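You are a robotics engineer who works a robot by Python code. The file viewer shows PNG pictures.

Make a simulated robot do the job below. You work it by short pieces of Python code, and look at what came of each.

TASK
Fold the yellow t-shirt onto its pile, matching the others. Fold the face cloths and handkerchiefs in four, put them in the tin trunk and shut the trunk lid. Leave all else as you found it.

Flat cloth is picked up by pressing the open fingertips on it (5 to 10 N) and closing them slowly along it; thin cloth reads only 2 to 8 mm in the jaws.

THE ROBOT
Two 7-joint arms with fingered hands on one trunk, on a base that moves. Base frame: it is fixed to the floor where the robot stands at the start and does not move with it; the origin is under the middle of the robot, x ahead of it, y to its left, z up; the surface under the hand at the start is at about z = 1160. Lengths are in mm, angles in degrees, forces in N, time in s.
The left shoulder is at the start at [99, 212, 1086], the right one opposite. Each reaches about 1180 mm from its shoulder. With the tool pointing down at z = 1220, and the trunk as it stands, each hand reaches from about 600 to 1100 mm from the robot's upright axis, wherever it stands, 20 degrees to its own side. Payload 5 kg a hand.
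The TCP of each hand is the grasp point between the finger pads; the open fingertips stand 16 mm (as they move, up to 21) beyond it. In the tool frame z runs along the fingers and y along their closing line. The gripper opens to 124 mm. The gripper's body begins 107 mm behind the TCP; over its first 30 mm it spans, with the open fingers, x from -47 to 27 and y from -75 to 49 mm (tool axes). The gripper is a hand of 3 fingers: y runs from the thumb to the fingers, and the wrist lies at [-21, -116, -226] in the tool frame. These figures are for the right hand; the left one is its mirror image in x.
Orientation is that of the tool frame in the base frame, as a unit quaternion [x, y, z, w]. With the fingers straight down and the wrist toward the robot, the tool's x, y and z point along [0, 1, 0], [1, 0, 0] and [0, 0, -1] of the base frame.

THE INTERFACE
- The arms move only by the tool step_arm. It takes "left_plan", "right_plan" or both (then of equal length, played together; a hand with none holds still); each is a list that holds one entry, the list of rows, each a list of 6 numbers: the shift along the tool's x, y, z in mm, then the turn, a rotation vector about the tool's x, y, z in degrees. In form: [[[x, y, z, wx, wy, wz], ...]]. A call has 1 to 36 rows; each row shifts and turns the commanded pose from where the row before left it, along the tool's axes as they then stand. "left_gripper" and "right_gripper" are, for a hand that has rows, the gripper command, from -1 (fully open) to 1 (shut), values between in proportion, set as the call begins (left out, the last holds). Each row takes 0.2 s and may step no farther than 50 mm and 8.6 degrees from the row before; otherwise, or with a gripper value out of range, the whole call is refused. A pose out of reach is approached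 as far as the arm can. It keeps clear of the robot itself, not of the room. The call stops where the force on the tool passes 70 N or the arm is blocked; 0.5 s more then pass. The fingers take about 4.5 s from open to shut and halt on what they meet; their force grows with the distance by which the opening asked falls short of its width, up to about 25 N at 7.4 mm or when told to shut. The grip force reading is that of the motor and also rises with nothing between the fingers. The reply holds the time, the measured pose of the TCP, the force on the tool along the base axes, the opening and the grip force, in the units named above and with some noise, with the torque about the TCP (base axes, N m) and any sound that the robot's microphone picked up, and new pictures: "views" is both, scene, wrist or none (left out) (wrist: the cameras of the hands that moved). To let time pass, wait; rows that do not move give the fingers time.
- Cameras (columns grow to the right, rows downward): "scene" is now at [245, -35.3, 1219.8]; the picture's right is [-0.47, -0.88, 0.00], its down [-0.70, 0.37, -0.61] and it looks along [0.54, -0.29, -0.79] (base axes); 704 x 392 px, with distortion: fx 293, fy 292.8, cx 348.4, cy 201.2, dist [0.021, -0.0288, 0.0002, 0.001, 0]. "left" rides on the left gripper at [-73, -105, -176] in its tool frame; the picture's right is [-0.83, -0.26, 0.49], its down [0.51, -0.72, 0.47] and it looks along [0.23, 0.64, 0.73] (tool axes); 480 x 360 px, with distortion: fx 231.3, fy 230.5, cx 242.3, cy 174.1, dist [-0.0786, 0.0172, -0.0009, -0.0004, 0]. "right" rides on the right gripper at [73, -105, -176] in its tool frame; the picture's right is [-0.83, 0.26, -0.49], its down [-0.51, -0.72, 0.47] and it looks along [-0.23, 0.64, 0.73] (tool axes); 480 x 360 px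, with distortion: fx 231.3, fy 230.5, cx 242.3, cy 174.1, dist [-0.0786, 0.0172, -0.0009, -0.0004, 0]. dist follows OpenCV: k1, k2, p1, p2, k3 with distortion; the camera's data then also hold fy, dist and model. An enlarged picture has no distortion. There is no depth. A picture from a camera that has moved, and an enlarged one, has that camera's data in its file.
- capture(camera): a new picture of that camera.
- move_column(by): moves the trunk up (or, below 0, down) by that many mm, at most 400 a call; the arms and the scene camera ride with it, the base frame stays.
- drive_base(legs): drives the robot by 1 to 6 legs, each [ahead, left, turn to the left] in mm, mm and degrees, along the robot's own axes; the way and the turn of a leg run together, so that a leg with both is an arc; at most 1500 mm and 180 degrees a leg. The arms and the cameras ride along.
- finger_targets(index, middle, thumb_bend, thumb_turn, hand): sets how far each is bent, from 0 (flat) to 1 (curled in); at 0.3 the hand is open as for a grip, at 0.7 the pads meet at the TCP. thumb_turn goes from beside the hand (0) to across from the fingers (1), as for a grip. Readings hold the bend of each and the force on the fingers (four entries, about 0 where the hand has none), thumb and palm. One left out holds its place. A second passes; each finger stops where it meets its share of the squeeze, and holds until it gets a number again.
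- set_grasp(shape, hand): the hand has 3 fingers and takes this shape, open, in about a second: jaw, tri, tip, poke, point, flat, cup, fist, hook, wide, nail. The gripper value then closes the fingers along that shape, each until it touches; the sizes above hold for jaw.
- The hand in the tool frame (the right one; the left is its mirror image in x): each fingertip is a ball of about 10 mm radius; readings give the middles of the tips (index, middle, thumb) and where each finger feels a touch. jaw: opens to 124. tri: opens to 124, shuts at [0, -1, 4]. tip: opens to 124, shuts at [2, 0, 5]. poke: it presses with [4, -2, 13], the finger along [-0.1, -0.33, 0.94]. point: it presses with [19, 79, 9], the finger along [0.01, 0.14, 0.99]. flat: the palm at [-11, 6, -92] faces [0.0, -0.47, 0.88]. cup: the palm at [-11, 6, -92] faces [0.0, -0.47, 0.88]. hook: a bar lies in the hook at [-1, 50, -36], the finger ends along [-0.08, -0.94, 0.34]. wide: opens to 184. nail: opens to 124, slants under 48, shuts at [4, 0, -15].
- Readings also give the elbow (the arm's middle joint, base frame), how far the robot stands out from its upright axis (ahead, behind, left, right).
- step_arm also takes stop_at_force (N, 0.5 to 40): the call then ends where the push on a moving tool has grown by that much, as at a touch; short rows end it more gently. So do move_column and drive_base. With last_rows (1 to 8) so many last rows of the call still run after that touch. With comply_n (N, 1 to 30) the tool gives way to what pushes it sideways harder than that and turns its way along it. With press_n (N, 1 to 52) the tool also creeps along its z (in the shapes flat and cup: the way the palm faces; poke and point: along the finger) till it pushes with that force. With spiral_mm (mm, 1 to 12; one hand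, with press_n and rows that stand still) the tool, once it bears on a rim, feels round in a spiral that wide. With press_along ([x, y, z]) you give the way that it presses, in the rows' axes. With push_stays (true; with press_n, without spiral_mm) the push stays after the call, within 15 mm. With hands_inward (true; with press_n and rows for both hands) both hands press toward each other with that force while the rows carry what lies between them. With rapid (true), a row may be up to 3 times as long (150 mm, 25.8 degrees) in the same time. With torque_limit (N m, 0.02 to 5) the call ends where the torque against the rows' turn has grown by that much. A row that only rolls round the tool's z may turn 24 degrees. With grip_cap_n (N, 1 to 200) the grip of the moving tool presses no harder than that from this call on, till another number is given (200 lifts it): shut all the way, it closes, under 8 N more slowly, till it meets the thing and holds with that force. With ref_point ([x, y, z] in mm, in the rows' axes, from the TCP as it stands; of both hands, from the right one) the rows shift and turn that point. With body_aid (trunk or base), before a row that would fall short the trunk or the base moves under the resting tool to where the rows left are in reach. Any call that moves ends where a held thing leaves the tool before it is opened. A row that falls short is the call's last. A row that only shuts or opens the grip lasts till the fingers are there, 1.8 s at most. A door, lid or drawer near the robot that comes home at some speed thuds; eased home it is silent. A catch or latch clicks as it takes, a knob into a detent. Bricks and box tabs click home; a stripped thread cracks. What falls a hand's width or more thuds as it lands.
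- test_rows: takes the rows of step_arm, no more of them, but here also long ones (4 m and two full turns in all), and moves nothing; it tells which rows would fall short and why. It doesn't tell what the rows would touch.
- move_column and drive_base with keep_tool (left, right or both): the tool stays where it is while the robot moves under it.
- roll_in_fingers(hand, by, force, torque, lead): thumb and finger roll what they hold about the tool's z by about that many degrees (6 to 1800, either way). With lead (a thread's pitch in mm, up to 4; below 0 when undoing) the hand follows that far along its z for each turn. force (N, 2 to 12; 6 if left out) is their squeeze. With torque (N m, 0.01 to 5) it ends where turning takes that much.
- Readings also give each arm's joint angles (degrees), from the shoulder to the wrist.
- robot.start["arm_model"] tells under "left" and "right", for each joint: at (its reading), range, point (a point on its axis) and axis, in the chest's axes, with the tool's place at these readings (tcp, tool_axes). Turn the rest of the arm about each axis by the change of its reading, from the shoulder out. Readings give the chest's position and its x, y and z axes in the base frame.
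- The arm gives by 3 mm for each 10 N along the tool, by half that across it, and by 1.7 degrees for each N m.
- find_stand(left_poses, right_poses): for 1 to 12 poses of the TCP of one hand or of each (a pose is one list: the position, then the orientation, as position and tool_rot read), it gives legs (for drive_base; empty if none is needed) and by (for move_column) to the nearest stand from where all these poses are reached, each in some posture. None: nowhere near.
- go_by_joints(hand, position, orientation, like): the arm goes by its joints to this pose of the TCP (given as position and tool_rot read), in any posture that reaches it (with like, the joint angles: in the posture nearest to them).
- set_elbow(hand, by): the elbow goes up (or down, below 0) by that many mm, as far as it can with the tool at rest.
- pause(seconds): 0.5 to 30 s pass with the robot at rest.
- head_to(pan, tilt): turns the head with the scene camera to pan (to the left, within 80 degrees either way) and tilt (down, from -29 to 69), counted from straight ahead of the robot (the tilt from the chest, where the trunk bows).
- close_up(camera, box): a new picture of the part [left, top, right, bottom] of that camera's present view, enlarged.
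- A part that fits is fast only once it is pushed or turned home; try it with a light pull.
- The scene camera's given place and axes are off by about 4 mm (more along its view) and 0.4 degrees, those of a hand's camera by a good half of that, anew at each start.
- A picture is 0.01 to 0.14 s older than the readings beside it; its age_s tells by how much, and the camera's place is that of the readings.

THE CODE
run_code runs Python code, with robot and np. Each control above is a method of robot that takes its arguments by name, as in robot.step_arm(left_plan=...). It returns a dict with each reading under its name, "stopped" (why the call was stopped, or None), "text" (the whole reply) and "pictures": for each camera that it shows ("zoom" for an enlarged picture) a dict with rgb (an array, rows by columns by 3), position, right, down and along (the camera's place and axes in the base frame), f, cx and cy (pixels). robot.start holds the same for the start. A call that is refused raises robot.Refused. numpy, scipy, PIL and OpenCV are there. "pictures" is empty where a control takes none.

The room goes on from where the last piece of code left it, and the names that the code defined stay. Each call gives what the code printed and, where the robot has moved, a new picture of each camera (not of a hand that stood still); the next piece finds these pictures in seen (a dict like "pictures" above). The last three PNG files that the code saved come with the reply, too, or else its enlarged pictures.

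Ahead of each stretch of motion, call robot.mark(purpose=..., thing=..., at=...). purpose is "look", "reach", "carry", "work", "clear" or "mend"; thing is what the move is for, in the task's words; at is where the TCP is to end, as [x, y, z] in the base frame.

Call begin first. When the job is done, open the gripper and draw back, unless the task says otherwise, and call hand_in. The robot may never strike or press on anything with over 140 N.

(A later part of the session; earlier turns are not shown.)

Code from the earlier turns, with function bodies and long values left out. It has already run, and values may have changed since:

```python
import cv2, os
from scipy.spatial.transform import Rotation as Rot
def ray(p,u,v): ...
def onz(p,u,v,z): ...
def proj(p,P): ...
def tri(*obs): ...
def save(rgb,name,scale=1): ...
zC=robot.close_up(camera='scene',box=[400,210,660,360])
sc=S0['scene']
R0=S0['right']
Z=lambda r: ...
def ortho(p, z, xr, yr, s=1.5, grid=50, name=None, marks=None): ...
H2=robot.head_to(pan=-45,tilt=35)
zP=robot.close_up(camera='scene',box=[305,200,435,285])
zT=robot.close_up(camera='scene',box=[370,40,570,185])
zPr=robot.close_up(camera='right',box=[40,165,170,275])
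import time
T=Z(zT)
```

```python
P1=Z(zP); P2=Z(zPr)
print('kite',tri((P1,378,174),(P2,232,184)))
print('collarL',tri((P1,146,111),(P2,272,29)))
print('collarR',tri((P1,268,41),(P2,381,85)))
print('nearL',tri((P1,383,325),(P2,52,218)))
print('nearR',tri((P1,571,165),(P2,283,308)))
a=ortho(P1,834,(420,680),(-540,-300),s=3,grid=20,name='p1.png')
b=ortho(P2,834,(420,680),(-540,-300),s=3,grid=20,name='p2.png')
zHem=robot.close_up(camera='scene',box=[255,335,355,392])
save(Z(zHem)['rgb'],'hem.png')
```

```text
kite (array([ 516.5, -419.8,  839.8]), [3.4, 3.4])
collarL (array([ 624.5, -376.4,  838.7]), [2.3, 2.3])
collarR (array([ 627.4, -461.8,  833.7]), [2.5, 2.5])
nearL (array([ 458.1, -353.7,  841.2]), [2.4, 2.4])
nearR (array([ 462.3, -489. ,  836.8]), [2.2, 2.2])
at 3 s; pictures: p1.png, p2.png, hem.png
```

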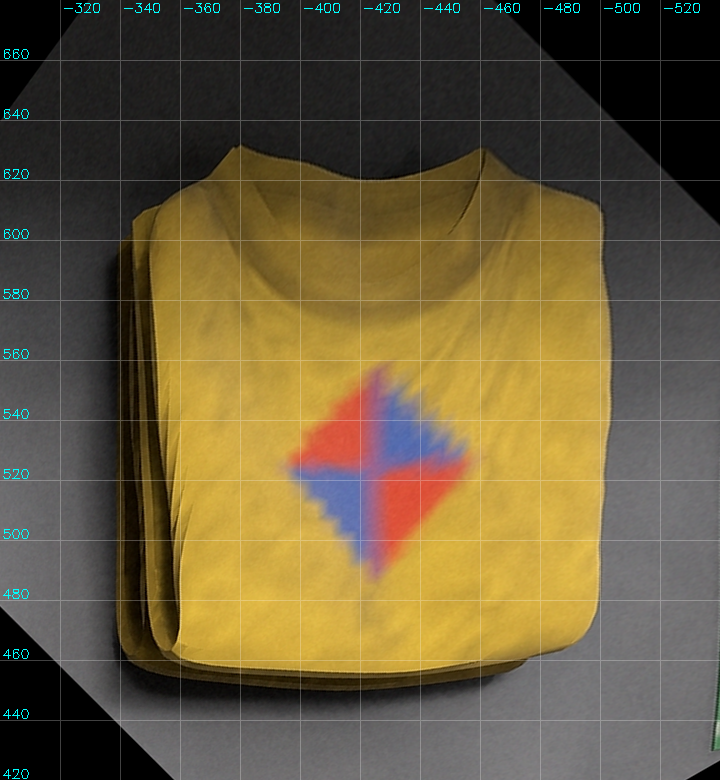

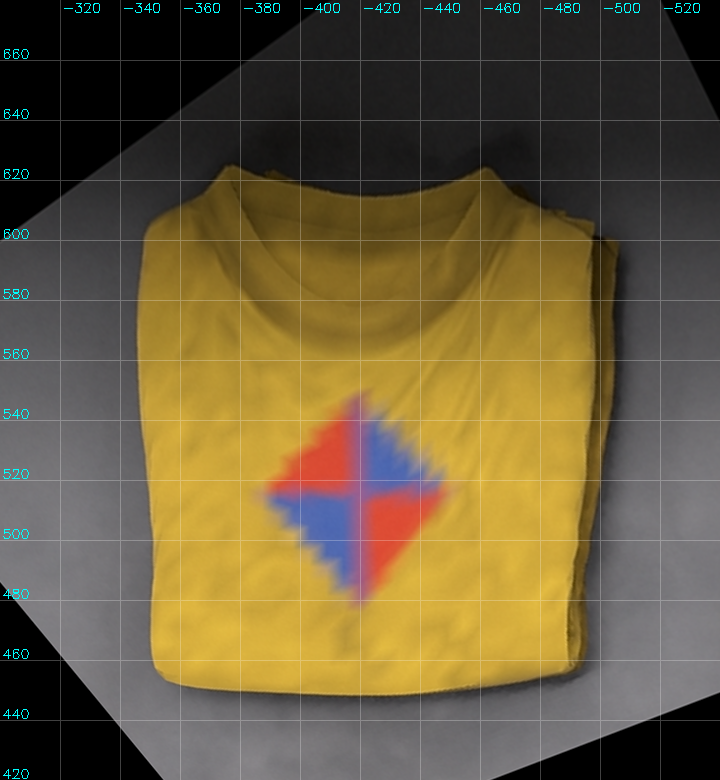

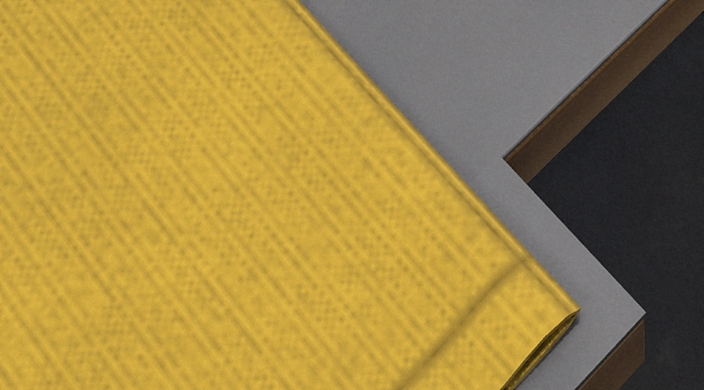

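```python
AM=robot.start['arm_model']
def fk(hand,q,chest):
    m=AM[hand]; cp,cR=chest
    R=np.eye(3); t=np.zeros(3); pts=[]; axs=[]
    for i in range(7):
        p=np.array(m['point'][i]); a=np.array(m['axis'][i]); a=a/np.linalg.norm(a)
        pts.append(R@p+t); axs.append(R@a)
        Ri=Rot.from_rotvec(a*np.radians(q[i]-m['at'][i])).as_matrix()
        t=R@(p-Ri@p)+t; R=R@Ri
    tcp=R@np.array(m['tcp'])+t; Rt=R@np.array(m['tool_axes']).T
    u,_,vt=np.linalg.svd(Rt); Rt=u@vt
    return cp+cR@tcp, cR@Rt, np.array(pts)@cR.T+cp, np.array(axs)@cR.T
def chest_of(r):
    cR=np.array(r['chest axes']).T; u,_,vt=np.linalg.svd(cR)
    return np.array(r['chest position'],float),u@vt
def ik(hand,P,Rm,q0,chest,it=60,center=0.0):
    q=np.array(q0,float); rg=np.array(AM[hand]['range'])
    for k in range(it):
        p,R,pts,axs=fk(hand,q,chest)
        e=np.r_[(P-p)/300,Rot.from_matrix(Rm@R.T).as_rotvec()]
        if np.linalg.norm(e)<1e-4 and (center==0 or k>15): break
        J=np.vstack([np.cross(axs,p-pts).T/300,axs.T])
        marg=np.minimum(q-rg[:,0],rg[:,1]-q); w=np.clip(marg/15,0.02,1)
        Jw=J*w
        pinv=(w[:,None]*Jw.T)@np.linalg.inv(Jw@Jw.T+1e-4*np.eye(6))
        dq=pinv@e
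        if center:
            g=-((q-rg.mean(1))/(rg[:,1]-rg[:,0])*2)**5
            dq+=(np.eye(7)-np.linalg.pinv(J)@J)@g*center
        n=np.abs(dq).max()
        if n>0.3: dq*=0.3/n
        q=np.clip(q+np.degrees(dq),rg[:,0]+1,rg[:,1]-1)
    p,R,pts,axs=fk(hand,q,chest)
    return q,np.linalg.norm(P-p),np.degrees(np.linalg.norm(Rot.from_matrix(Rm@R.T).as_rotvec())),pts
def frame(z,y):
    z=np.array(z,float); z/=np.linalg.norm(z); y=np.array(y,float); y=y-z*(y@z); y/=np.linalg.norm(y)
    return np.stack([np.cross(y,z),y,z],1)
def Rx(a): return Rot.from_euler('x',a,degrees=True).as_matrix()
def Ry(a): return Rot.from_euler('y',a,degrees=True).as_matrix()
def Rz(a): return Rot.from_euler('z',a,degrees=True).as_matrix()
DOWN=frame([0,0,-1],[1,0,0])
def quat(R): return Rot.from_matrix(R).as_quat().round(5).tolist()
last=H2
ch=chest_of(last)
for h in ('left','right'):
    p,R,pts,axs=fk(h,last[h+'_joint angles'],ch); print(h,p,pts)
# candidate poses
RL=Ry(-20)@Rz(-90)@DOWN; RR=Rz(90)@DOWN
print(RL,RR)
Lp=[[705,25,820]+quat(RL),[705,-110,960]+quat(RL),[705,-125,820]+quat(RL)]
Rp=[[405,25,820]+quat(RR),[405,-110,960]+quat(RR),[405,-125,820]+quat(RR)]
print(robot.find_stand(left_poses=Lp,right_poses=Rp)['text'])
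```

```text
left [ 593.8 -101.  1180.1] [[  99.1  128.  1085.6]
 [  99.1  211.8 1085.6]
 [ 216.   264.2 1150.2]
 [ 496.6  353.7 1313.8]
 [ 510.8  215.1 1356.5]
 [ 477.6  -79.3 1405.4]
 [ 510.8  -79.4 1361.5]]
right [ 474.4 -579.2 1186.7] [[  99.2 -127.9 1085.6]
 [  99.2 -211.6 1085.6]
 [  81.8 -354.  1080.1]
 [  64.9 -690.1 1094.1]
 [ 162.6 -684.8 1202.1]
 [ 359.5 -600.6 1412.7]
 [ 392.4 -600.7 1368.6]]
[[ 0.9  0.   0.3]
 [ 0.  -1.   0. ]
 [ 0.3  0.  -0.9]] [[-1.  0.  0.]
 [ 0.  1.  0.]
 [ 0.  0. -1.]]
legs: [[-75.0, 0.0, 0.0]]
by: 0.0
at 3 s; pictures: scene
```

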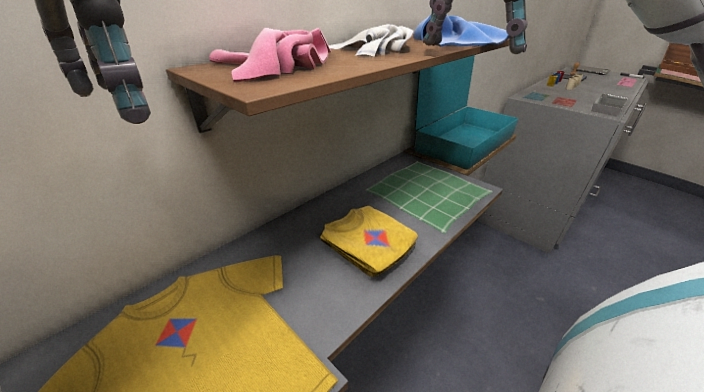

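```python
from scipy.spatial.transform import Slerp
def interp(p0,R0,p1,R1,n):
    rv=Rot.from_matrix(R1@R0.T).as_rotvec()
    return [(p0+(p1-p0)*t, Rot.from_rotvec(rv*t).as_matrix()@R0) for t in np.linspace(0,1,n+1)[1:]]
def follow(hand,q,chest,way,n=20,center=0.02,verbose=True):
    out=[]
    for P,Rm in way:
        p,R,_,_=fk(hand,q,chest); worst=0
        for pp,RRm in interp(p,R,np.array(P,float),Rm,n):
            q,e,ea,pts=ik(hand,pp,RRm,q,chest,center=center); worst=max(worst,e,ea)
        if verbose: print(hand,np.array(P),'q',q.round(0),'elb',pts[3].round(0),'wr',pts[5].round(0),'worst %.1f'%worst)
        out.append(q)
    return q
for dx,dy in ((-100,-50),(-200,-50),(-280,-50)):
    c2=(ch[0]+[dx,dy,0],ch[1]); print('base',dx,dy)
    follow('left',last['left_joint angles'],c2,[([705,25,820],RL),([705,-110,960],RL),([705,60,830],Rx(-35)@RL),([705,-125,820],RL),([705,15,960],RL),([705,-125,830],Rx(35)@RL),([565,10,820],Rz(-90)@DOWN)])
    follow('right',last['right_joint angles'],c2,[([405,25,820],RR),([405,-110,960],RR),([405,60,830],Rx(-35)@RR),([405,-125,820],RR),([405,15,960],RR),([405,-125,830],Rx(35)@RR),([565,-110,820],RR)])
```

```text
base -100 -50
left [705  25 820] q [111.  44. -75.  99.  90. -56. -46.] elb [ 356.  471. 1000.] wr [ 648.  141. 1039.] worst 0.0
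left [ 705 -110  960] q [118.  29. -67.  95.  85. -68. -33.] elb [ 431.  365. 1037.] wr [ 648.    6. 1179.] worst 0.0
left [705  60 830] q [ 79.  44. -38.  95. 113. -52. -72.] elb [265. 478. 841.] wr [648. 281. 943.] worst 0.0
left [ 705 -125  820] q [102.  26. -62.  95.  72. -67. -36.] elb [410. 343. 916.] wr [ 648.   -9. 1039.] worst 0.0
left [705  15 960] q [111.  39. -57.  98.  88. -74. -42.] elb [ 383.  437. 1000.] wr [ 648.  131. 1179.] worst 0.0
left [ 705 -125  830] q [121.  15. -84.  86.  71. -85. -31.] elb [ 470.  249. 1049.] wr [ 648. -156. 1076.] worst 0.0
left [565  10 820] q [105.  46. -68. 110.  98. -69. -32.] elb [336. 484. 971.] wr [ 586.  126. 1046.] worst 0.0
right [405  25 820] q [-39. 144.  69. 129.  90. -36.   2.] elb [ 398. -514. 1175.] wr [ 426.  -91. 1046.] worst 0.0
right [ 405 -110  960] q [-25. 124.  72. 132. 119. -49. -22.] elb [ 266. -637. 1220.] wr [ 426. -226. 1186.] worst 0.0
right [405  60 830] q [-61. 146.  97. 119.  86. -94.  16.] elb [ 413. -500. 1040.] wr [ 491.  -65. 1080.] worst 161.1
right [ 405 -125  820] q [-35. 124.  63. 134. 104. -39. -23.] elb [ 281. -642. 1163.] wr [ 426. -241. 1046.] worst 0.0
right [405  15 960] q [-28. 141.  76. 128. 112. -43.  -6.] elb [ 358. -534. 1251.] wr [ 426. -101. 1186.] worst 0.0
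right [ 405 -125  830] q [-58. 109.  74. 130. 154. -29. -86.] elb [ 186. -703. 1063.] wr [ 426. -349.  948.] worst 0.0
right [ 565 -110  820] q [-37. 135.  64. 110. 122. -42. -44.] elb [ 349. -578. 1173.] wr [ 586. -226. 1046.] worst 0.0
base -200 -50
left [705  25 820] q [111.  35. -72.  80.  94. -60. -58.] elb [299. 410. 992.] wr [ 648.  141. 1039.] worst 0.0
left [ 705 -110  960] q [119.  21. -65.  76.  88. -69. -46.] elb [ 354.  307. 1040.] wr [ 648.    6. 1179.] worst 0.0
left [705  60 830] q [ 86.  33. -35.  76. 110. -62. -78.] elb [234. 403. 842.] wr [648. 281. 943.] worst 0.0
left [ 705 -125  820] q [104.  18. -58.  76.  75. -67. -50.] elb [335. 284. 928.] wr [ 648.   -9. 1039.] worst 0.0
left [705  15 960] q [113.  30. -55.  79.  88. -76. -54.] elb [ 321.  375. 1006.] wr [ 648.  131. 1179.] worst 0.0
left [ 705 -125  830] q [121.   8. -81.  65.  70. -83. -45.] elb [ 376.  193. 1044.] wr [ 648. -156. 1076.] worst 0.0
left [565  10 820] q [106.  38. -65.  92.  98. -74. -42.] elb [276. 431. 962.] wr [ 586.  126. 1046.] worst 0.0
right [405  25 820] q [-43. 145.  73. 115. 104. -40. -17.] elb [ 308. -505. 1150.] wr [ 426.  -91. 1046.] worst 0.0
right [ 405 -110  960] q [-30. 129.  75. 118. 123. -53. -32.] elb [ 206. -610. 1208.] wr [ 426. -226. 1186.] worst 0.0
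right [405  60 830] q [-58. 146.  95. 107.  87. -91.   4.] elb [ 315. -499. 1060.] wr [ 481.  -90. 1086.] worst 178.7
right [ 405 -125  820] q [-40. 128.  68. 119. 113. -44. -36.] elb [ 216. -616. 1151.] wr [ 426. -241. 1046.] worst 0.0
right [405  15 960] q [-33. 143.  78. 114. 117. -49. -20.] elb [ 282. -518. 1220.] wr [ 426. -101. 1186.] worst 0.0
right [ 405 -125  830] q [-60. 117.  80. 116. 157. -35. -87.] elb [ 143. -674. 1052.] wr [ 426. -349.  948.] worst 0.0
right [ 565 -110  820] q [-44. 141.  71.  92. 127. -51. -53.] elb [ 287. -539. 1140.] wr [ 586. -226. 1046.] worst 0.0
base -280 -50
left [705  25 820] q [113.  26. -69.  61.  96. -63. -70.] elb [255. 341. 995.] wr [ 648.  141. 1039.] worst 0.0
left [ 705 -110  960] q [120.  13. -62.  55.  89. -71. -59.] elb [ 292.  238. 1055.] wr [ 648.    6. 1179.] worst 0.0
left [705  60 830] q [ 94.  24. -32.  55. 108. -69. -86.] elb [214. 335. 875.] wr [648. 281. 943.] worst 0.0
left [ 705 -125  820] q [108.  10. -55.  56.  78. -68. -63.] elb [277. 219. 955.] wr [ 648.   -9. 1039.] worst 0.0
left [705  15 960] q [116.  21. -53.  59.  87. -78. -65.] elb [ 272.  309. 1026.] wr [ 648.  131. 1179.] worst 0.0
left [ 705 -125  830] q [121.  -2. -77.  41.  69. -80. -60.] elb [ 295.  111. 1051.] wr [ 648. -156. 1076.] worst 0.0
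left [565  10 820] q [107.  30. -62.  76.  97. -79. -50.] elb [230. 375. 960.] wr [ 586.  126. 1046.] worst 0.0
right [405  25 820] q [-57. 146.  90. 103. 102. -54. -25.] elb [ 235. -499. 1060.] wr [ 429. -101. 1045.] worst 11.1
right [ 405 -110  960] q [-35. 134.  78. 105. 125. -57. -39.] elb [ 161. -580. 1194.] wr [ 426. -226. 1186.] worst 0.0
right [405  60 830] q [-61. 146. 100.  97.  84. -95.  -5.] elb [ 233. -500. 1036.] wr [ 473. -130. 1078.] worst 219.3
right [ 405 -125  820] q [-43. 133.  72. 106. 119. -48. -44.] elb [ 167. -588. 1137.] wr [ 426. -241. 1046.] worst 0.0
right [405  15 960] q [-44. 146.  89. 102. 114. -59. -25.] elb [ 230. -499. 1156.] wr [ 427. -104. 1186.] worst 2.7
right [ 405 -125  830] q [-62. 123.  84. 103. 158. -42. -87.] elb [ 107. -643. 1040.] wr [ 426. -349.  948.] worst 0.0
right [ 565 -110  820] q [-56. 146.  89.  76. 118. -64. -55.] elb [ 236. -499. 1067.] wr [ 586. -230. 1046.] worst 3.8
at 3 s; pictures: none, as the robot has not moved
```

```python
robot.mark(purpose="look", thing="floor behind the robot", at=[474,-579,1187])
H3=robot.head_to(pan=-80,tilt=30); last=H3
h3=H3['pictures']['scene']
print(h3['position'],h3['along'])
for u,v in ((690,200),(690,300),(600,380),(690,380),(500,200)): print(u,v,onz(h3,u,v,0))
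```

```text
[ 194.2  -90.1 1252.5] [ 0.2 -0.9 -0.5]
690 200 [-2386.9 -2767.8     0. ]
690 300 [-1469.9 -1477.9     0. ]
600 380 [-720.6 -935.6    0. ]
690 380 [-1139.1  -965.4     0. ]
500 200 [ -697.9 -2465.      0. ]
at 4 s; pictures: scene
```

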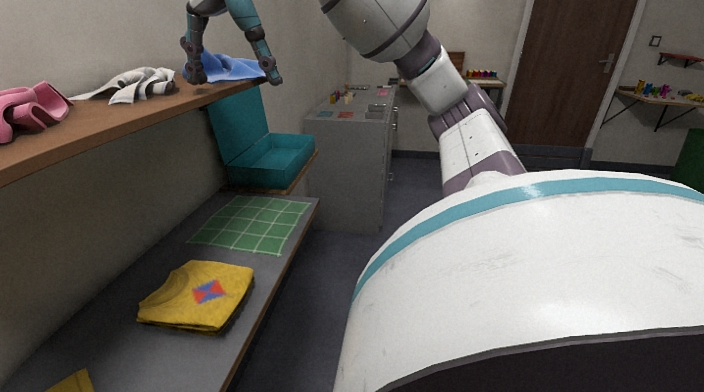

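```python
def show(r,hands=('left','right'),extra=False):
    print('t',r.get('time'),'stopped:',r.get('stopped'))
    for h in hands:
        if h+'_position' in r:
            print(' ',h,'pos',r[h+'_position'],'F',r[h+'_wrist_force'],'w',r[h+'_grip_width'],'gf',r[h+'_finger_force'],'ff',r.get(h+'_finger forces'))
            print('     q',r[h+'_joint angles'],'elb',r[h+'_elbow'],'tips',r[h+'_fingertips'])
    known=set(robot.start.keys())
    for k in r:
        if k not in known: print('  ',k,':',r[k])
    if extra: print('  base',r['robot x, y, heading'],'chest',r['chest position'],r['chest axes'][0],'travel',r['trunk travel left (down, up)'])
robot.mark(purpose="reach", thing="yellow t-shirt", at=[405,23,880])
last=robot.drive_base(legs=[[-180,-50,0]]); show(last,extra=True)
last=robot.head_to(pan=0,tilt=42)
A1=last['pictures']['scene']; print(A1['position'])
ortho(A1,806,(340,800),(-320,220),s=2.4,name='o1.png')
```

```text
t 6.5 stopped: None
  left pos [415.1, -150.6, 1180.4] F [0.4, 0.0, -0.3] w 123.8 gf 0.1 ff [0.0, 0.0, 0.0, 0.0, 0.0, 0.1]
     q [155.1, 21.4, -77.8, 112.0, 86.3, -101.3, 89.6] elb [316.9, 304.0, 1313.9] tips [[-9.3, 70.9, 4.1], [15.9, 72.5, 5.1], [0.5, -71.6, 2.0]]
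  right pos [295.9, -629.2, 1186.6] F [0.1, -0.1, 0.3] w 123.8 gf 0.0 ff [0.0, 0.1, 0.0, 0.0, 0.0, 0.0]
     q [-36.4, 82.7, 120.8, 112.6, 96.7, -99.8, 17.0] elb [-114.0, -739.9, 1093.9] tips [[9.4, 71.6, 4.6], [-15.7, 72.1, 5.1], [-0.3, -71.7, 1.3]]
  base [-179.3, -49.8, -0.0] chest [-95.5, -49.6, 1097.4] [0.8067, -0.0001, -0.5909] travel [-274.0, 289.0]
[  83.4  -49.7 1234.1]
at 8 s; pictures: scene, right, left, o1.png
```

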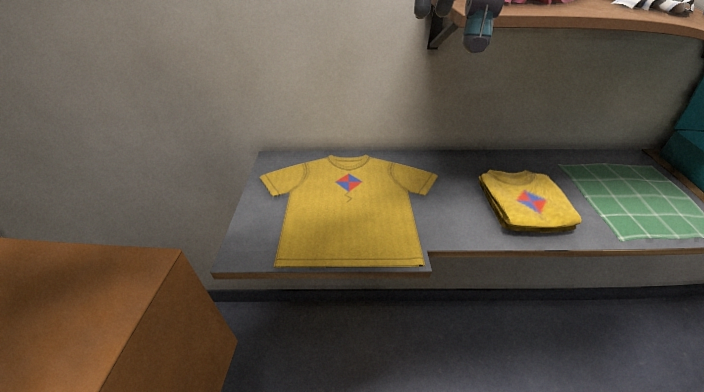

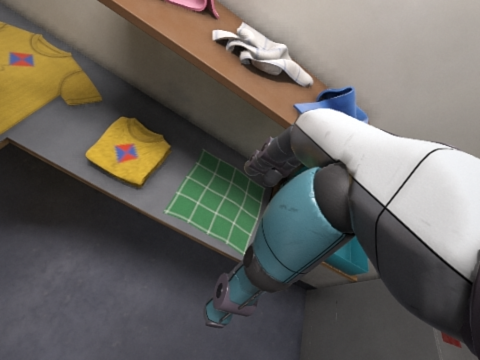

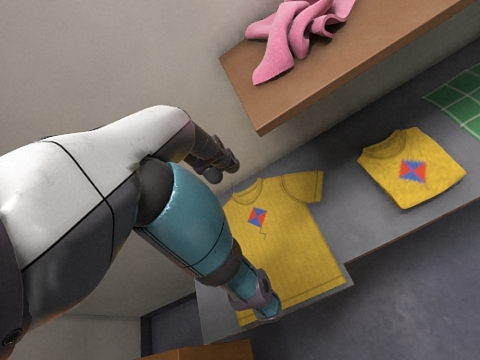

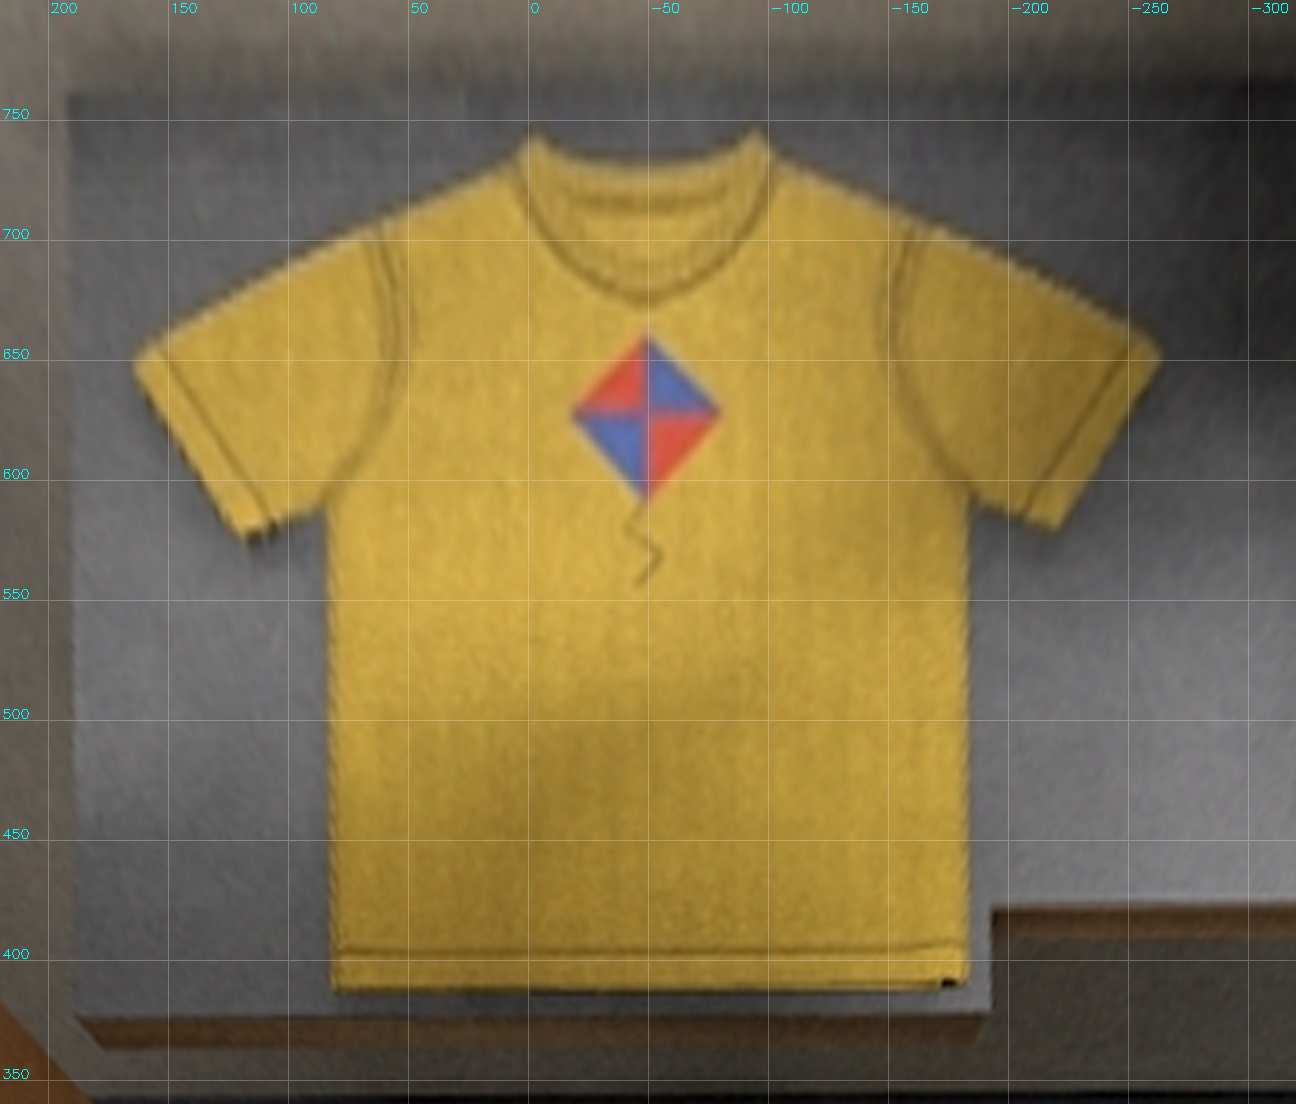

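```python
fb=onz(A1,237,343,0); print('cab floor corner',fb)
o,r=ray(A1,181,250); print('cab top',o+r*(fb[1]-o[1])/r[1], o+r*(fb[0]-o[0])/r[0])
zz=robot.close_up(camera='scene',box=[200,135,460,285]); ZA=Z(zz)
print('tbl inner corner',tri((Z(zHem),504,158),(A1,428.5,250.5)))
print('tbl outer corner',tri((Z(zHem),645,314),(A1,432,271)))
# pose helpers
def pose(r,h): return np.array(r[h+'_position'],float), Rot.from_quat(r[h+'_tool_rot']).as_matrix()
def rows_of(p0,R0,poses):
    rows=[]; p=np.array(p0,float); R=R0
    for P,Rm in poses:
        rows.append([round(float(v),3) for v in np.r_[R.T@(np.array(P)-p),np.degrees(Rot.from_matrix(R.T@Rm).as_rotvec())]])
        p=np.array(P,float); R=Rm
    return rows
RL=Ry(-12)@Rz(-90)@DOWN
pr,Rr=pose(last,'right'); pl,Rl=pose(last,'left')
wayR=[([408,25,880],RR),([408,25,820],RR),([408,-140,950],RR),([408,45,835],Rx(-30)@RR),([408,-110,820],RR),([408,50,950],RR),([408,-110,835],Rx(30)@RR)]
wayL=[([695,25,880],RL),([695,25,820],RL),([695,-140,950],RL),([695,45,835],Rx(-30)@RL),([695,-110,820],RL),([695,50,950],RL),([695,-110,835],Rx(30)@RL)]
print(robot.test_rows(right_plan=[rows_of(pr,Rr,wayR)],left_plan=[rows_of(pl,Rl,wayL)])['text'])
ch=chest_of(last)
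q,e,ea,pts=ik('right',np.array([408,25,880.]),RR,[105,40,-65,105,95,-70,-35],ch,center=0.02); print(q,e,ea)
follow('right',q,ch,wayR)
follow('left',last['left_joint angles'],ch,wayL)
```

```text
cab floor corner [585.9 406.    0. ]
cab top [586.9 406.  600.6] [585.9 405.2 601.9]
tbl inner corner (array([ 420.3, -196.2,  809.5]), [1.1, 1.1])
tbl outer corner (array([ 377.2, -194.8,  808.3]), [2.2, 2.2])
right hand would fall short: row 4, 5 (row 4: joint 2 at its end (1 is at the shoulder); short by 82.0 mm and 11.0 degrees; another posture of the arm reaches the last pose; with body_aid the robot looks for a place from which the rows are in reach)
left fingertips at the last pose, as now bent (base frame): [[687.0, -168.0, 795.0], [712.0, -171.0, 798.0], [696.0, -47.0, 870.0]]
right fingertips at the last pose, as now bent (base frame): [[399.0, -46.0, 868.0], [424.0, -45.0, 867.0], [408.0, -171.0, 798.0]]
[109.3  34.  -67.9 117.8  89.4 -70.8 -10. ] 9.63974211347491e-07 1.630899817445914e-07
right [408  25 880] q [110.  34. -69. 118.  90. -70. -10.] elb [ 322. -503.  982.] wr [ 429.  -91. 1106.] worst 0.0
right [408  25 820] q [105.  35. -71. 118.  85. -67. -12.] elb [ 310. -507.  951.] wr [ 429.  -91. 1046.] worst 0.0
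right [ 408 -140  950] q [111.  52. -60. 121. 106. -76. -23.] elb [ 231. -621. 1022.] wr [ 429. -256. 1176.] worst 0.0
right [408  45 835] q [123.  19. -86. 108.  88. -86.  -1.] elb [ 384. -383. 1064.] wr [ 429.   57. 1088.] worst 0.0
right [ 408 -110  820] q [106.  52. -72. 122.  96. -64. -25.] elb [ 228. -616.  987.] wr [ 429. -226. 1046.] worst 0.0
right [408  50 950] q [117.  31. -68. 115.  94. -72.  -7.] elb [ 346. -476. 1031.] wr [ 429.  -66. 1176.] worst 0.0
right [ 408 -110  835] q [ 78.  56. -47. 120. 115. -52. -50.] elb [ 134. -642.  887.] wr [ 429. -323.  972.] worst 0.0
left [695  25 880] q [114.  35. -68.  80.  98. -70. -53.] elb [ 326.  406. 1013.] wr [ 669.  141. 1105.] worst 0.0
left [695  25 820] q [107.  34. -64.  80.  93. -70. -55.] elb [319. 400. 965.] wr [ 669.  141. 1045.] worst 0.0
left [ 695 -140  950] q [118.  18. -64.  74.  90. -74. -42.] elb [ 382.  281. 1032.] wr [ 669.  -24. 1175.] worst 0.0
left [695  45 835] q [ 90.  34. -39.  77. 109. -67. -70.] elb [267. 408. 863.] wr [669. 258. 972.] worst 0.0
left [ 695 -110  820] q [105.  20. -59.  77.  82. -72. -47.] elb [355. 299. 937.] wr [ 669.    6. 1045.] worst 0.0
left [695  50 950] q [113.  33. -57.  79.  95. -80. -52.] elb [ 330.  400. 1013.] wr [ 669.  166. 1175.] worst 0.0
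left [ 695 -110  835] q [121.  12. -81.  69.  79. -84. -41.] elb [ 394.  223. 1049.] wr [ 669. -122. 1088.] worst 0.0
at 8 s; pictures: scene, 029_zoom.png
```

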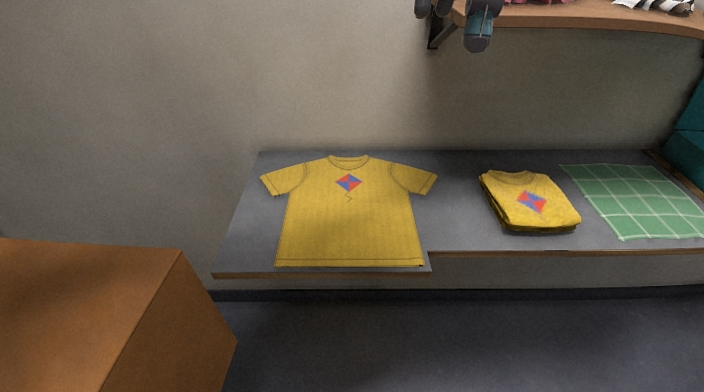

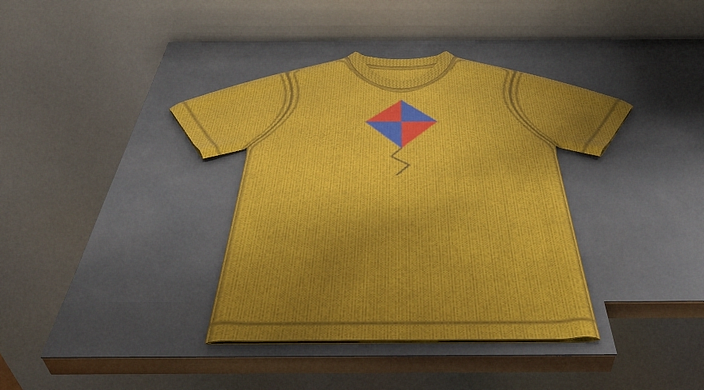

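```python
from scipy.interpolate import PchipInterpolator
def gcmd(w): return float(np.clip(1-2*w/124.,-1,1))
def plan(ways,v=35,w=7,ease=True,r=None,nmin=1):
    r=r or last
    hs=list(ways); n=len(ways[hs[0]])
    K={h:[pose(r,h)]+[(np.array(P,float),Rm) for P,Rm in ways[h]] for h in hs}
    vs=np.broadcast_to(v,n); ws=np.broadcast_to(w,n)
    d=[max(max(np.linalg.norm(K[h][i+1][0]-K[h][i][0])/vs[i],np.degrees(Rot.from_matrix(K[h][i+1][1]@K[h][i][1].T).magnitude())/ws[i],0.05) for h in hs) for i in range(n)]
    T=np.r_[0,np.cumsum(d)]
    F={}
    for h in hs:
        Ps=np.array([k[0] for k in K[h]]); Q=np.array([Rot.from_matrix(k[1]).as_quat() for k in K[h]])
        for i in range(1,len(Q)):
            if Q[i]@Q[i-1]<0: Q[i]*=-1
        F[h]=(PchipInterpolator(T,Ps),PchipInterpolator(T,Q))
    N=max(nmin,int(np.ceil(T[-1]+(1 if ease else 0))))
    while True:
        sp=np.ones(N)
        if ease and N>=4: sp[0]=sp[-1]=0.5
        if ease and N>=8: sp[0]=sp[-1]=0.35; sp[1]=sp[-2]=0.75
        ts=np.cumsum(sp)/sp.sum()*T[-1]
        poses={h:[(F[h][0](t),Rot.from_quat(F[h][1](t)).as_matrix()) for t in ts] for h in hs}
        rows={h:rows_of(*K[h][0],poses[h]) for h in hs}
        A=np.vstack([rows[h] for h in hs])
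        if np.linalg.norm(A[:,:3],axis=1).max()<49 and np.linalg.norm(A[:,3:],axis=1).max()<8.5: break
        N+=1
    return rows,poses
LOG=[]
def move(L=None,R=None,v=35,w=7,gl=None,gr=None,hold=0,test=False,ease=True,nmin=1,**kw):
    global last
    ways={}
    if L is not None: ways['left']=L
    if R is not None: ways['right']=R
    rows,poses=plan(ways,v,w,ease,nmin=nmin)
    for h in rows: rows[h]+= [[0]*6]*hold
    N=len(next(iter(rows.values())))
    if test:
        if N>36: rows={h:rows_of(*pose(last,h),[poses[h][i] for i in np.unique(np.linspace(0,len(poses[h])-1,36).round().astype(int))]) for h in rows}
        t=robot.test_rows(**{h+'_plan':[rows[h]] for h in rows})['text']; print(N,'rows;',t); return poses
    nch=int(np.ceil(N/36)); sz=int(np.ceil(N/nch))
    for s in range(0,N,sz):
        a={h+'_plan':[rows[h][s:s+sz]] for h in rows}
        if s==0:
            if gl is not None: a['left_gripper']=gl
            if gr is not None: a['right_gripper']=gr
        last=robot.step_arm(**a,**kw); LOG.append(last)
        if last['stopped']: break
    for h in ways:
        p,Rm=pose(last,h); e=np.linalg.norm(p-np.array(ways[h][-1][0])); ea=np.degrees(Rot.from_matrix(Rm@ways[h][-1][1].T).magnitude())
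        if e>3 or ea>1.5: print('  !',h,'off by %.1f mm %.1f deg'%(e,ea))
    return last
t0=time.time()
robot.mark(purpose="reach", thing="yellow t-shirt", at=[695,25,850])
move(L=[([695,25,850],RL)],gl=gcmd(50)); show(last); print(time.time()-t0)
q0=np.array(last['right_joint angles']); q1=np.array([110,34,-69,118,90,-70,-10.])
for t in np.linspace(0,1,11):
    p,R,pts,_=fk('right',q0+(q1-q0)*t,ch); print(p.round(),pts[3].round(),pts[5].round())
```

```text
t 11.8 stopped: None
  left pos [695.1, 25.0, 850.6] F [0.0, 0.2, 0.2] w 49.7 gf 0.0 ff [0.0, 0.0, 0.0, 0.1, 0.0, 0.0]
     q [117.9, 36.1, -77.8, 80.1, 104.0, -63.5, -55.3] elb [324.0, 415.0, 1034.1] tips [[-7.6, 33.7, 5.3], [14.8, 34.1, 4.2], [0.3, -36.5, 4.2]]
  right pos [295.0, -628.8, 1186.9] F [-0.1, -0.1, -0.1] w 123.8 gf 0.1 ff [0.0, 0.0, 0.0, 0.0, 0.0, 0.1]
     q [-36.4, 82.7, 120.8, 112.6, 96.7, -99.8, 17.0] elb [-114.0, -739.9, 1093.9] tips [[9.4, 71.6, 4.6], [-15.7, 72.1, 5.1], [-0.3, -71.7, 1.3]]
   left joints allow a turn about the tool's z of : [130.0, -200.0]
2.237957715988159
[ 295. -629. 1187.] [-114. -740. 1094.] [ 180. -651. 1413.]
[ 291. -653. 1132.] [-140. -737. 1057.] [ 180. -686. 1359.]
[ 298. -659. 1066.] [-149. -730. 1005.] [ 190. -713. 1290.]
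[ 321. -635.  997.] [-137. -718.  948.] [ 217. -720. 1213.]
[ 360. -579.  938.] [-102. -700.  892.] [ 264. -696. 1142.]
[ 406. -490.  899.] [ -45. -677.  848.] [ 325. -639. 1089.]
[ 447. -377.  884.] [  29. -649.  824.] [ 389. -550. 1062.]
[ 468. -252.  889.] [ 111. -616.  824.] [ 438. -436. 1063.]
[ 463. -132.  899.] [ 193. -579.  852.] [ 461. -310. 1081.]
[436. -33. 899.] [ 267. -540.  906.] [ 455. -189. 1099.]
[404.  28. 879.] [ 323. -501.  982.] [ 427.  -88. 1104.]
at 12 s; pictures: scene, left
```

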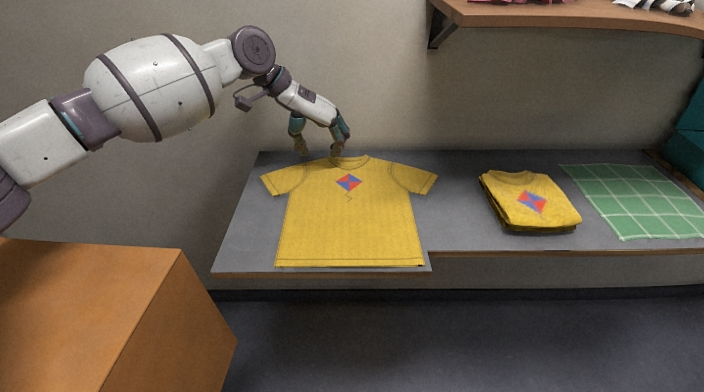

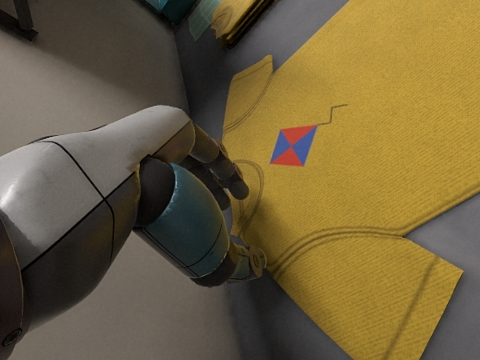

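```python
for tgt in ([340,-20,960],[360,0,940]):
    q1,e,ea,pts=ik('right',np.array(tgt,float),RR,[110,34,-69,118,90,-70,-10.],ch,center=0.02); print(q1)
    for t in np.linspace(0,1,11):
        p,R,pts,_=fk('right',q0+(q1-q0)*t,ch); tips=np.array([[9,71,4],[-16,72,5],[0,-72,2]])@R.T+p
        print(p.round(),pts[3].round(),pts[5].round(),'tipz',tips[:,2].min().round()-10,'tipx',tips[:,0].max().round()+10)
```

```text
[115.   40.1 -63.2 127.9  97.3 -73.7  -3.1]
[ 295. -629. 1187.] [-114. -740. 1094.] [ 180. -651. 1413.] tipz 1171.0 tipx 377.0
[ 290. -641. 1140.] [-136. -737. 1059.] [ 178. -674. 1366.] tipz 1123.0 tipx 372.0
[ 296. -635. 1085.] [-142. -732. 1012.] [ 186. -691. 1308.] tipz 1067.0 tipx 379.0
[ 316. -606. 1032.] [-128. -722.  960.] [ 209. -690. 1246.] tipz 1014.0 tipx 399.0
[ 348. -549.  988.] [ -92. -708.  911.] [ 249. -666. 1192.] tipz 972.0 tipx 431.0
[ 383. -467.  964.] [ -37. -690.  874.] [ 299. -614. 1153.] tipz 944.0 tipx 465.0
[ 411. -366.  959.] [  33. -667.  856.] [ 348. -536. 1138.] tipz 934.0 tipx 487.0
[ 420. -258.  968.] [ 111. -640.  861.] [ 385. -438. 1144.] tipz 940.0 tipx 487.0
[ 407. -155.  978.] [ 187. -610.  893.] [ 400. -330. 1163.] tipz 950.0 tipx 461.0
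[376. -72. 978.] [ 254. -578.  949.] [ 389. -225. 1181.] tipz 955.0 tipx 415.0
[340. -20. 960.] [ 302. -545. 1027.] [ 361. -136. 1186.] tipz 945.0 tipx 366.0
[113.9  37.5 -65.2 124.9  94.6 -72.8  -4.4]
[ 295. -629. 1187.] [-114. -740. 1094.] [ 180. -651. 1413.] tipz 1171.0 tipx 377.0
[ 290. -645. 1138.] [-138. -737. 1058.] [ 178. -678. 1363.] tipz 1120.0 tipx 372.0
[ 296. -643. 1079.] [-145. -731. 1009.] [ 186. -698. 1302.] tipz 1061.0 tipx 379.0
[ 318. -615. 1021.] [-131. -720.  955.] [ 211. -700. 1236.] tipz 1002.0 tipx 401.0
[ 352. -558.  973.] [ -95. -705.  903.] [ 254. -676. 1176.] tipz 956.0 tipx 436.0
[ 392. -474.  944.] [ -38. -685.  864.] [ 308. -622. 1133.] tipz 925.0 tipx 474.0
[ 424. -368.  938.] [  34. -660.  843.] [ 363. -539. 1116.] tipz 914.0 tipx 501.0
[ 437. -253.  947.] [ 114. -630.  848.] [ 404. -435. 1121.] tipz 919.0 tipx 505.0
[ 426. -144.  959.] [ 194. -597.  880.] [ 420. -321. 1141.] tipz 931.0 tipx 481.0
[395. -55. 959.] [ 263. -563.  937.] [ 410. -210. 1160.] tipz 936.0 tipx 435.0
[360.  -0. 940.] [ 313. -527. 1016.] [ 381. -116. 1166.] tipz 925.0 tipx 386.0
at 12 s; pictures: none, as the robot has not moved
```

```python
TIPS={'right':np.array([[7.6,33.7,5.3],[-14.8,34.1,4.2],[-0.3,-36.5,4.2]]),'left':np.array([[-7.6,33.7,5.3],[14.8,34.1,4.2],[0.3,-36.5,4.2]])}
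def level(h,Rm,tips=None):
    T=TIPS[h] if tips is None else tips
    best=min(np.arange(-15,15,0.1),key=lambda a:abs(min(((Rm@Rx(a))@T.T)[2,:2])-((Rm@Rx(a))@T.T)[2,2]))
    return Rm@Rx(best)
robot.mark(purpose="reach", thing="yellow t-shirt", at=[408,25,834])
last=robot.go_by_joints(hand='right',position=[360,0,940],orientation=quat(RR),like=[114,37,-65,125,95,-73,-4]); show(last,['right'])
RLl=level('left',RL); RRl=level('right',RR)
move(L=[([695,25,834],RLl)],R=[([408,25,834],RRl)],gr=gcmd(50),v=20,nmin=12); show(last)
zz=robot.close_up(camera='scene',box=[230,120,420,290])
```

```text
t 20.8 stopped: None
  right pos [359.9, -0.2, 940.2] F [0.0, -0.3, 0.1] w 123.8 gf 0.1 ff [0.0, 0.0, 0.0, 0.0, 0.0, 0.0]
     q [112.3, 36.9, -63.2, 124.9, 93.9, -74.4, -4.3] elb [313.9, -523.0, 1004.0] tips [[9.4, 71.6, 4.6], [-15.7, 72.1, 5.1], [-0.3, -71.7, 1.3]]
t 23.7 stopped: None
  left pos [695.9, 25.1, 834.5] F [-0.2, 0.3, 0.1] w 49.7 gf 0.0 ff [0.0, 0.0, 0.0, 0.0, 0.1, 0.0]
     q [115.8, 36.6, -77.1, 80.3, 104.3, -61.3, -56.9] elb [319.0, 419.0, 1022.0] tips [[-7.6, 33.7, 5.3], [14.8, 34.1, 4.2], [0.3, -36.5, 4.2]]
  right pos [408.4, 24.9, 834.0] F [0.5, -0.9, 0.0] w 49.1 gf 0.1 ff [0.1, 0.1, 0.0, 0.0, 0.1, 0.1]
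     q [104.2, 34.6, -68.3, 117.9, 85.4, -68.6, -12.3] elb [308.0, -505.9, 944.0] tips [[8.8, 34.0, 4.8], [-15.3, 34.2, 5.2], [0.4, -34.5, 4.8]]
   left joints allow a turn about the tool's z of : [130.0, -200.0]
   right joints allow a turn about the tool's z of : [160.0, -170.0]
at 24 s; pictures: scene, right, left, 036_zoom.png
```

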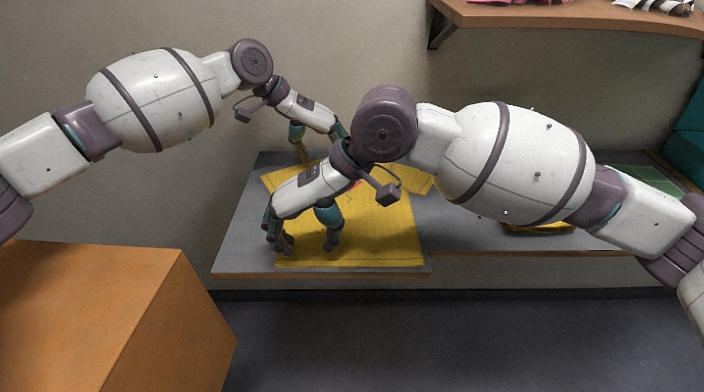

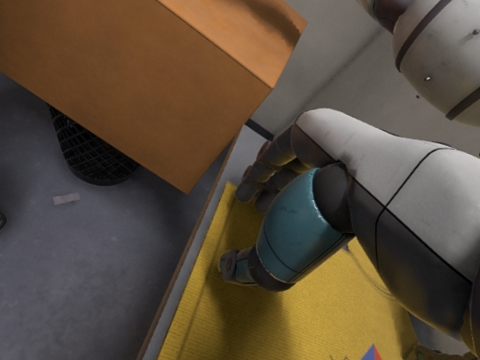

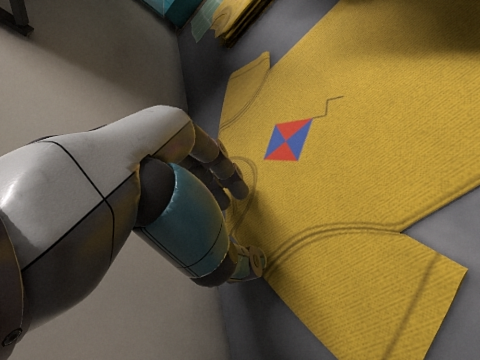

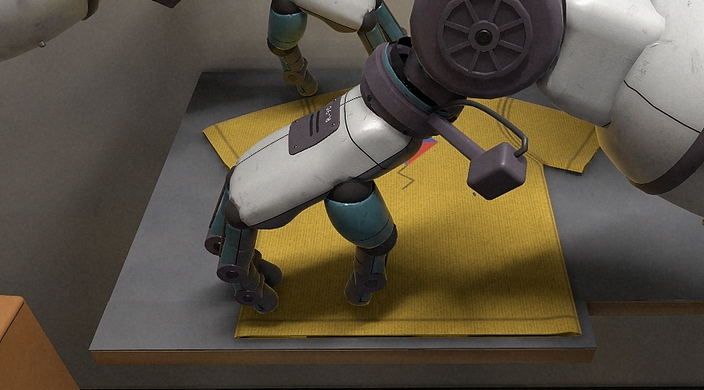

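```python
pl,Rl=pose(last,'left'); pr,Rr=pose(last,'right')
move(L=[(pl+[-9,0,-5],Rl)],R=[(pr+[-1,0,-5],Rr)],nmin=2,ease=False,hold=8,press_n=7); show(last)
```

```text
! left off by 10.3 mm 0.3 deg
  ! right off by 12.6 mm 0.4 deg
t 26.0 stopped: None
  left pos [689.1, 25.0, 819.4] F [-1.9, 0.2, 6.4] w 49.9 gf 0.0 ff [0.1, 0.0, 0.1, 0.1, 1.7, 0.0]
     q [114.6, 37.1, -77.2, 81.5, 103.1, -60.4, -56.4] elb [316.0, 422.1, 1013.1] tips [[-8.2, 35.2, 5.4], [14.8, 34.1, 4.2], [-0.1, -36.1, 2.9]]
  right pos [406.6, 25.1, 816.4] F [0.0, 0.1, 7.1] w 49.9 gf 0.0 ff [0.0, 0.1, 0.0, 0.0, 0.1, 0.1]
     q [102.9, 34.6, -69.1, 117.8, 83.9, -67.9, -12.7] elb [304.0, -505.1, 935.0] tips [[8.8, 34.0, 4.8], [-15.3, 34.2, 5.2], [0.3, -36.3, 4.1]]
   left_mean force : [-1.27, 0.07, 4.73]
   left_touch : [None, None, [-4.8, -39.8, 15.5]]
   right_mean force : [0.06, -0.07, 4.35]
   left joints allow a turn about the tool's z of : [130.0, -200.0]
   right joints allow a turn about the tool's z of : [160.0, -170.0]
at 26 s; pictures: scene, right, left
```

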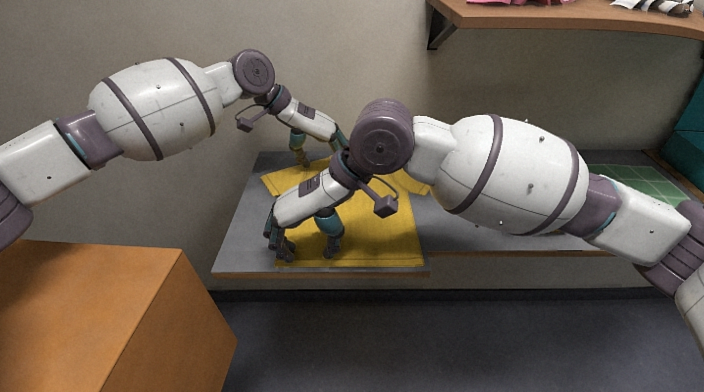

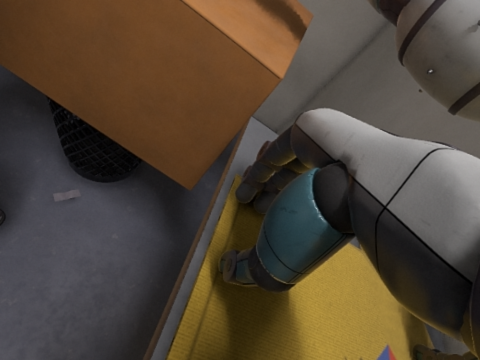

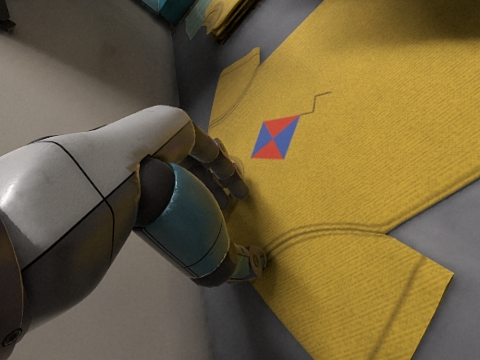

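```python
def still(hands,n,gl=None,gr=None,**kw):
    global last
    a={h+'_plan':[[[0]*6]*n] for h in hands}
    if gl is not None: a['left_gripper']=gl
    if gr is not None: a['right_gripper']=gr
    last=robot.step_arm(**a,**kw); LOG.append(last); return last
BOTH=('left','right')
robot.mark(purpose="work", thing="yellow t-shirt", at=[407,25,816])
still(BOTH,11,gl=1,gr=1,press_n=7); show(last)
zz=robot.close_up(camera='scene',box=[250,215,370,285])
zz=robot.close_up(camera='left',box=[190,150,350,310])
```

```text
t 30.6 stopped: None
  left pos [688.4, 24.3, 820.2] F [-2.0, 1.3, 6.2] w 0.0 gf 24.9 ff [3.0, 0.0, 0.0, 0.1, 0.0, 0.1]
     q [114.4, 37.1, -76.9, 81.5, 103.4, -60.4, -56.6] elb [315.0, 423.0, 1012.0] tips [[-8.6, 4.7, 6.5], [17.0, 1.6, 5.4], [0.9, -14.0, 5.6]]
  right pos [406.5, 25.5, 817.4] F [-0.3, -0.2, 7.2] w 0.0 gf 25.2 ff [0.1, 0.0, 0.0, 0.0, 0.0, 0.0]
     q [102.8, 34.7, -68.9, 117.9, 84.0, -67.7, -12.9] elb [304.0, -505.8, 934.9] tips [[6.9, 3.1, 4.9], [-15.8, 2.3, 4.2], [-1.4, -12.8, 5.3]]
   left_mean force : [-2.44, 0.5, 6.73]
   left_touch : [[-14.9, 9.6, 16.6], None, None]
   right_mean force : [-0.19, -0.25, 7.07]
   left joints allow a turn about the tool's z of : [130.0, -200.0]
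   right joints allow a turn about the tool's z of : [160.0, -170.0]
at 32 s; pictures: scene, right, left, 041_zoom.png, 042_zoom.png
```

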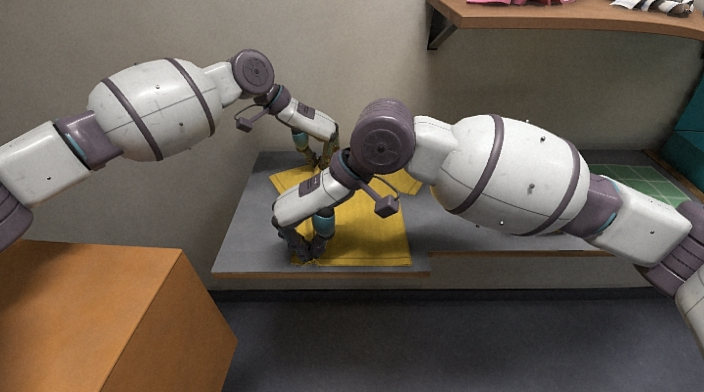

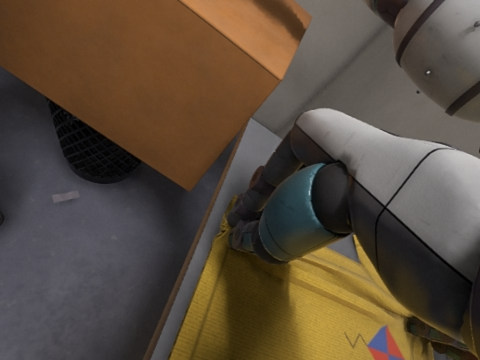

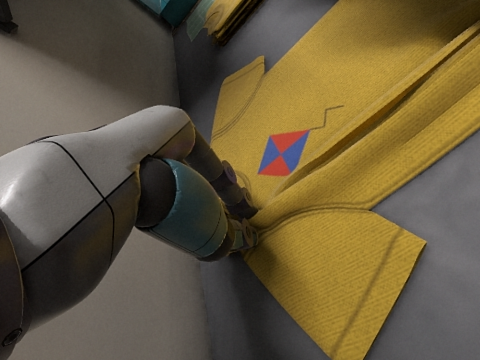

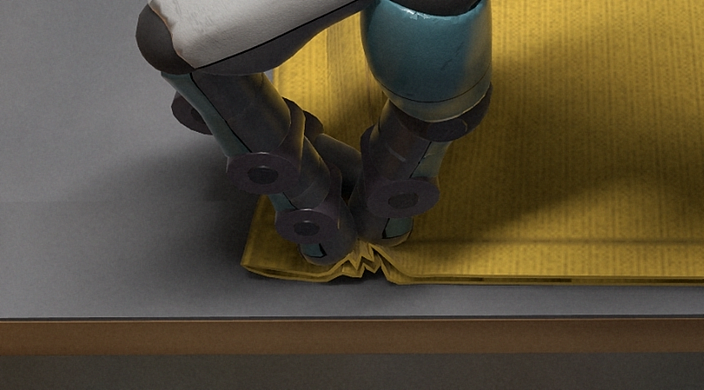

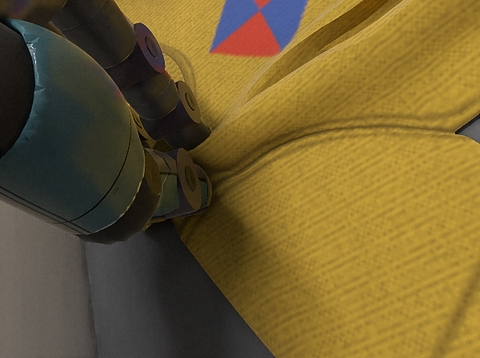

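```python
robot.mark(purpose="work", thing="yellow t-shirt", at=[406,-105,938])
t0=time.time()
xl,xr=689,406
move(L=[([xl,12,855],RLl),([xl,-35,905],RLl),([xl,-100,938],RLl)],R=[([xr,10,855],RRl),([xr,-38,905],RRl),([xr,-105,938],RRl)],v=18); show(last); print(time.time()-t0)
zz=robot.close_up(camera='scene',box=[240,110,480,290])
```

```text
! left off by 4.5 mm 0.2 deg
t 34.9 stopped: None
  left pos [689.9, -99.6, 933.6] F [-0.9, 0.3, 0.0] w 0.0 gf 11.6 ff [0.0, 0.0, 0.0, 0.1, 0.0, 0.0]
     q [123.2, 25.9, -76.5, 77.7, 102.6, -64.5, -45.7] elb [364.9, 339.8, 1071.0] tips [[-8.9, 6.1, 6.2], [16.6, 2.8, 5.2], [0.4, -14.0, 4.9]]
  right pos [406.9, -105.3, 935.4] F [0.6, 0.2, -0.5] w 0.0 gf 25.2 ff [0.1, 0.0, 0.1, 0.1, 0.0, 0.0]
     q [108.0, 47.9, -58.1, 121.0, 101.6, -76.2, -19.3] elb [252.0, -595.9, 997.2] tips [[8.8, 4.1, 4.2], [-15.8, 2.3, 4.2], [-0.8, -10.9, 4.0]]
   left joints allow a turn about the tool's z of : [130.0, -200.0]
   right joints allow a turn about the tool's z of : [170.0, -170.0]
34.171775817871094
at 35 s; pictures: scene, right, left, 045_zoom.png
```

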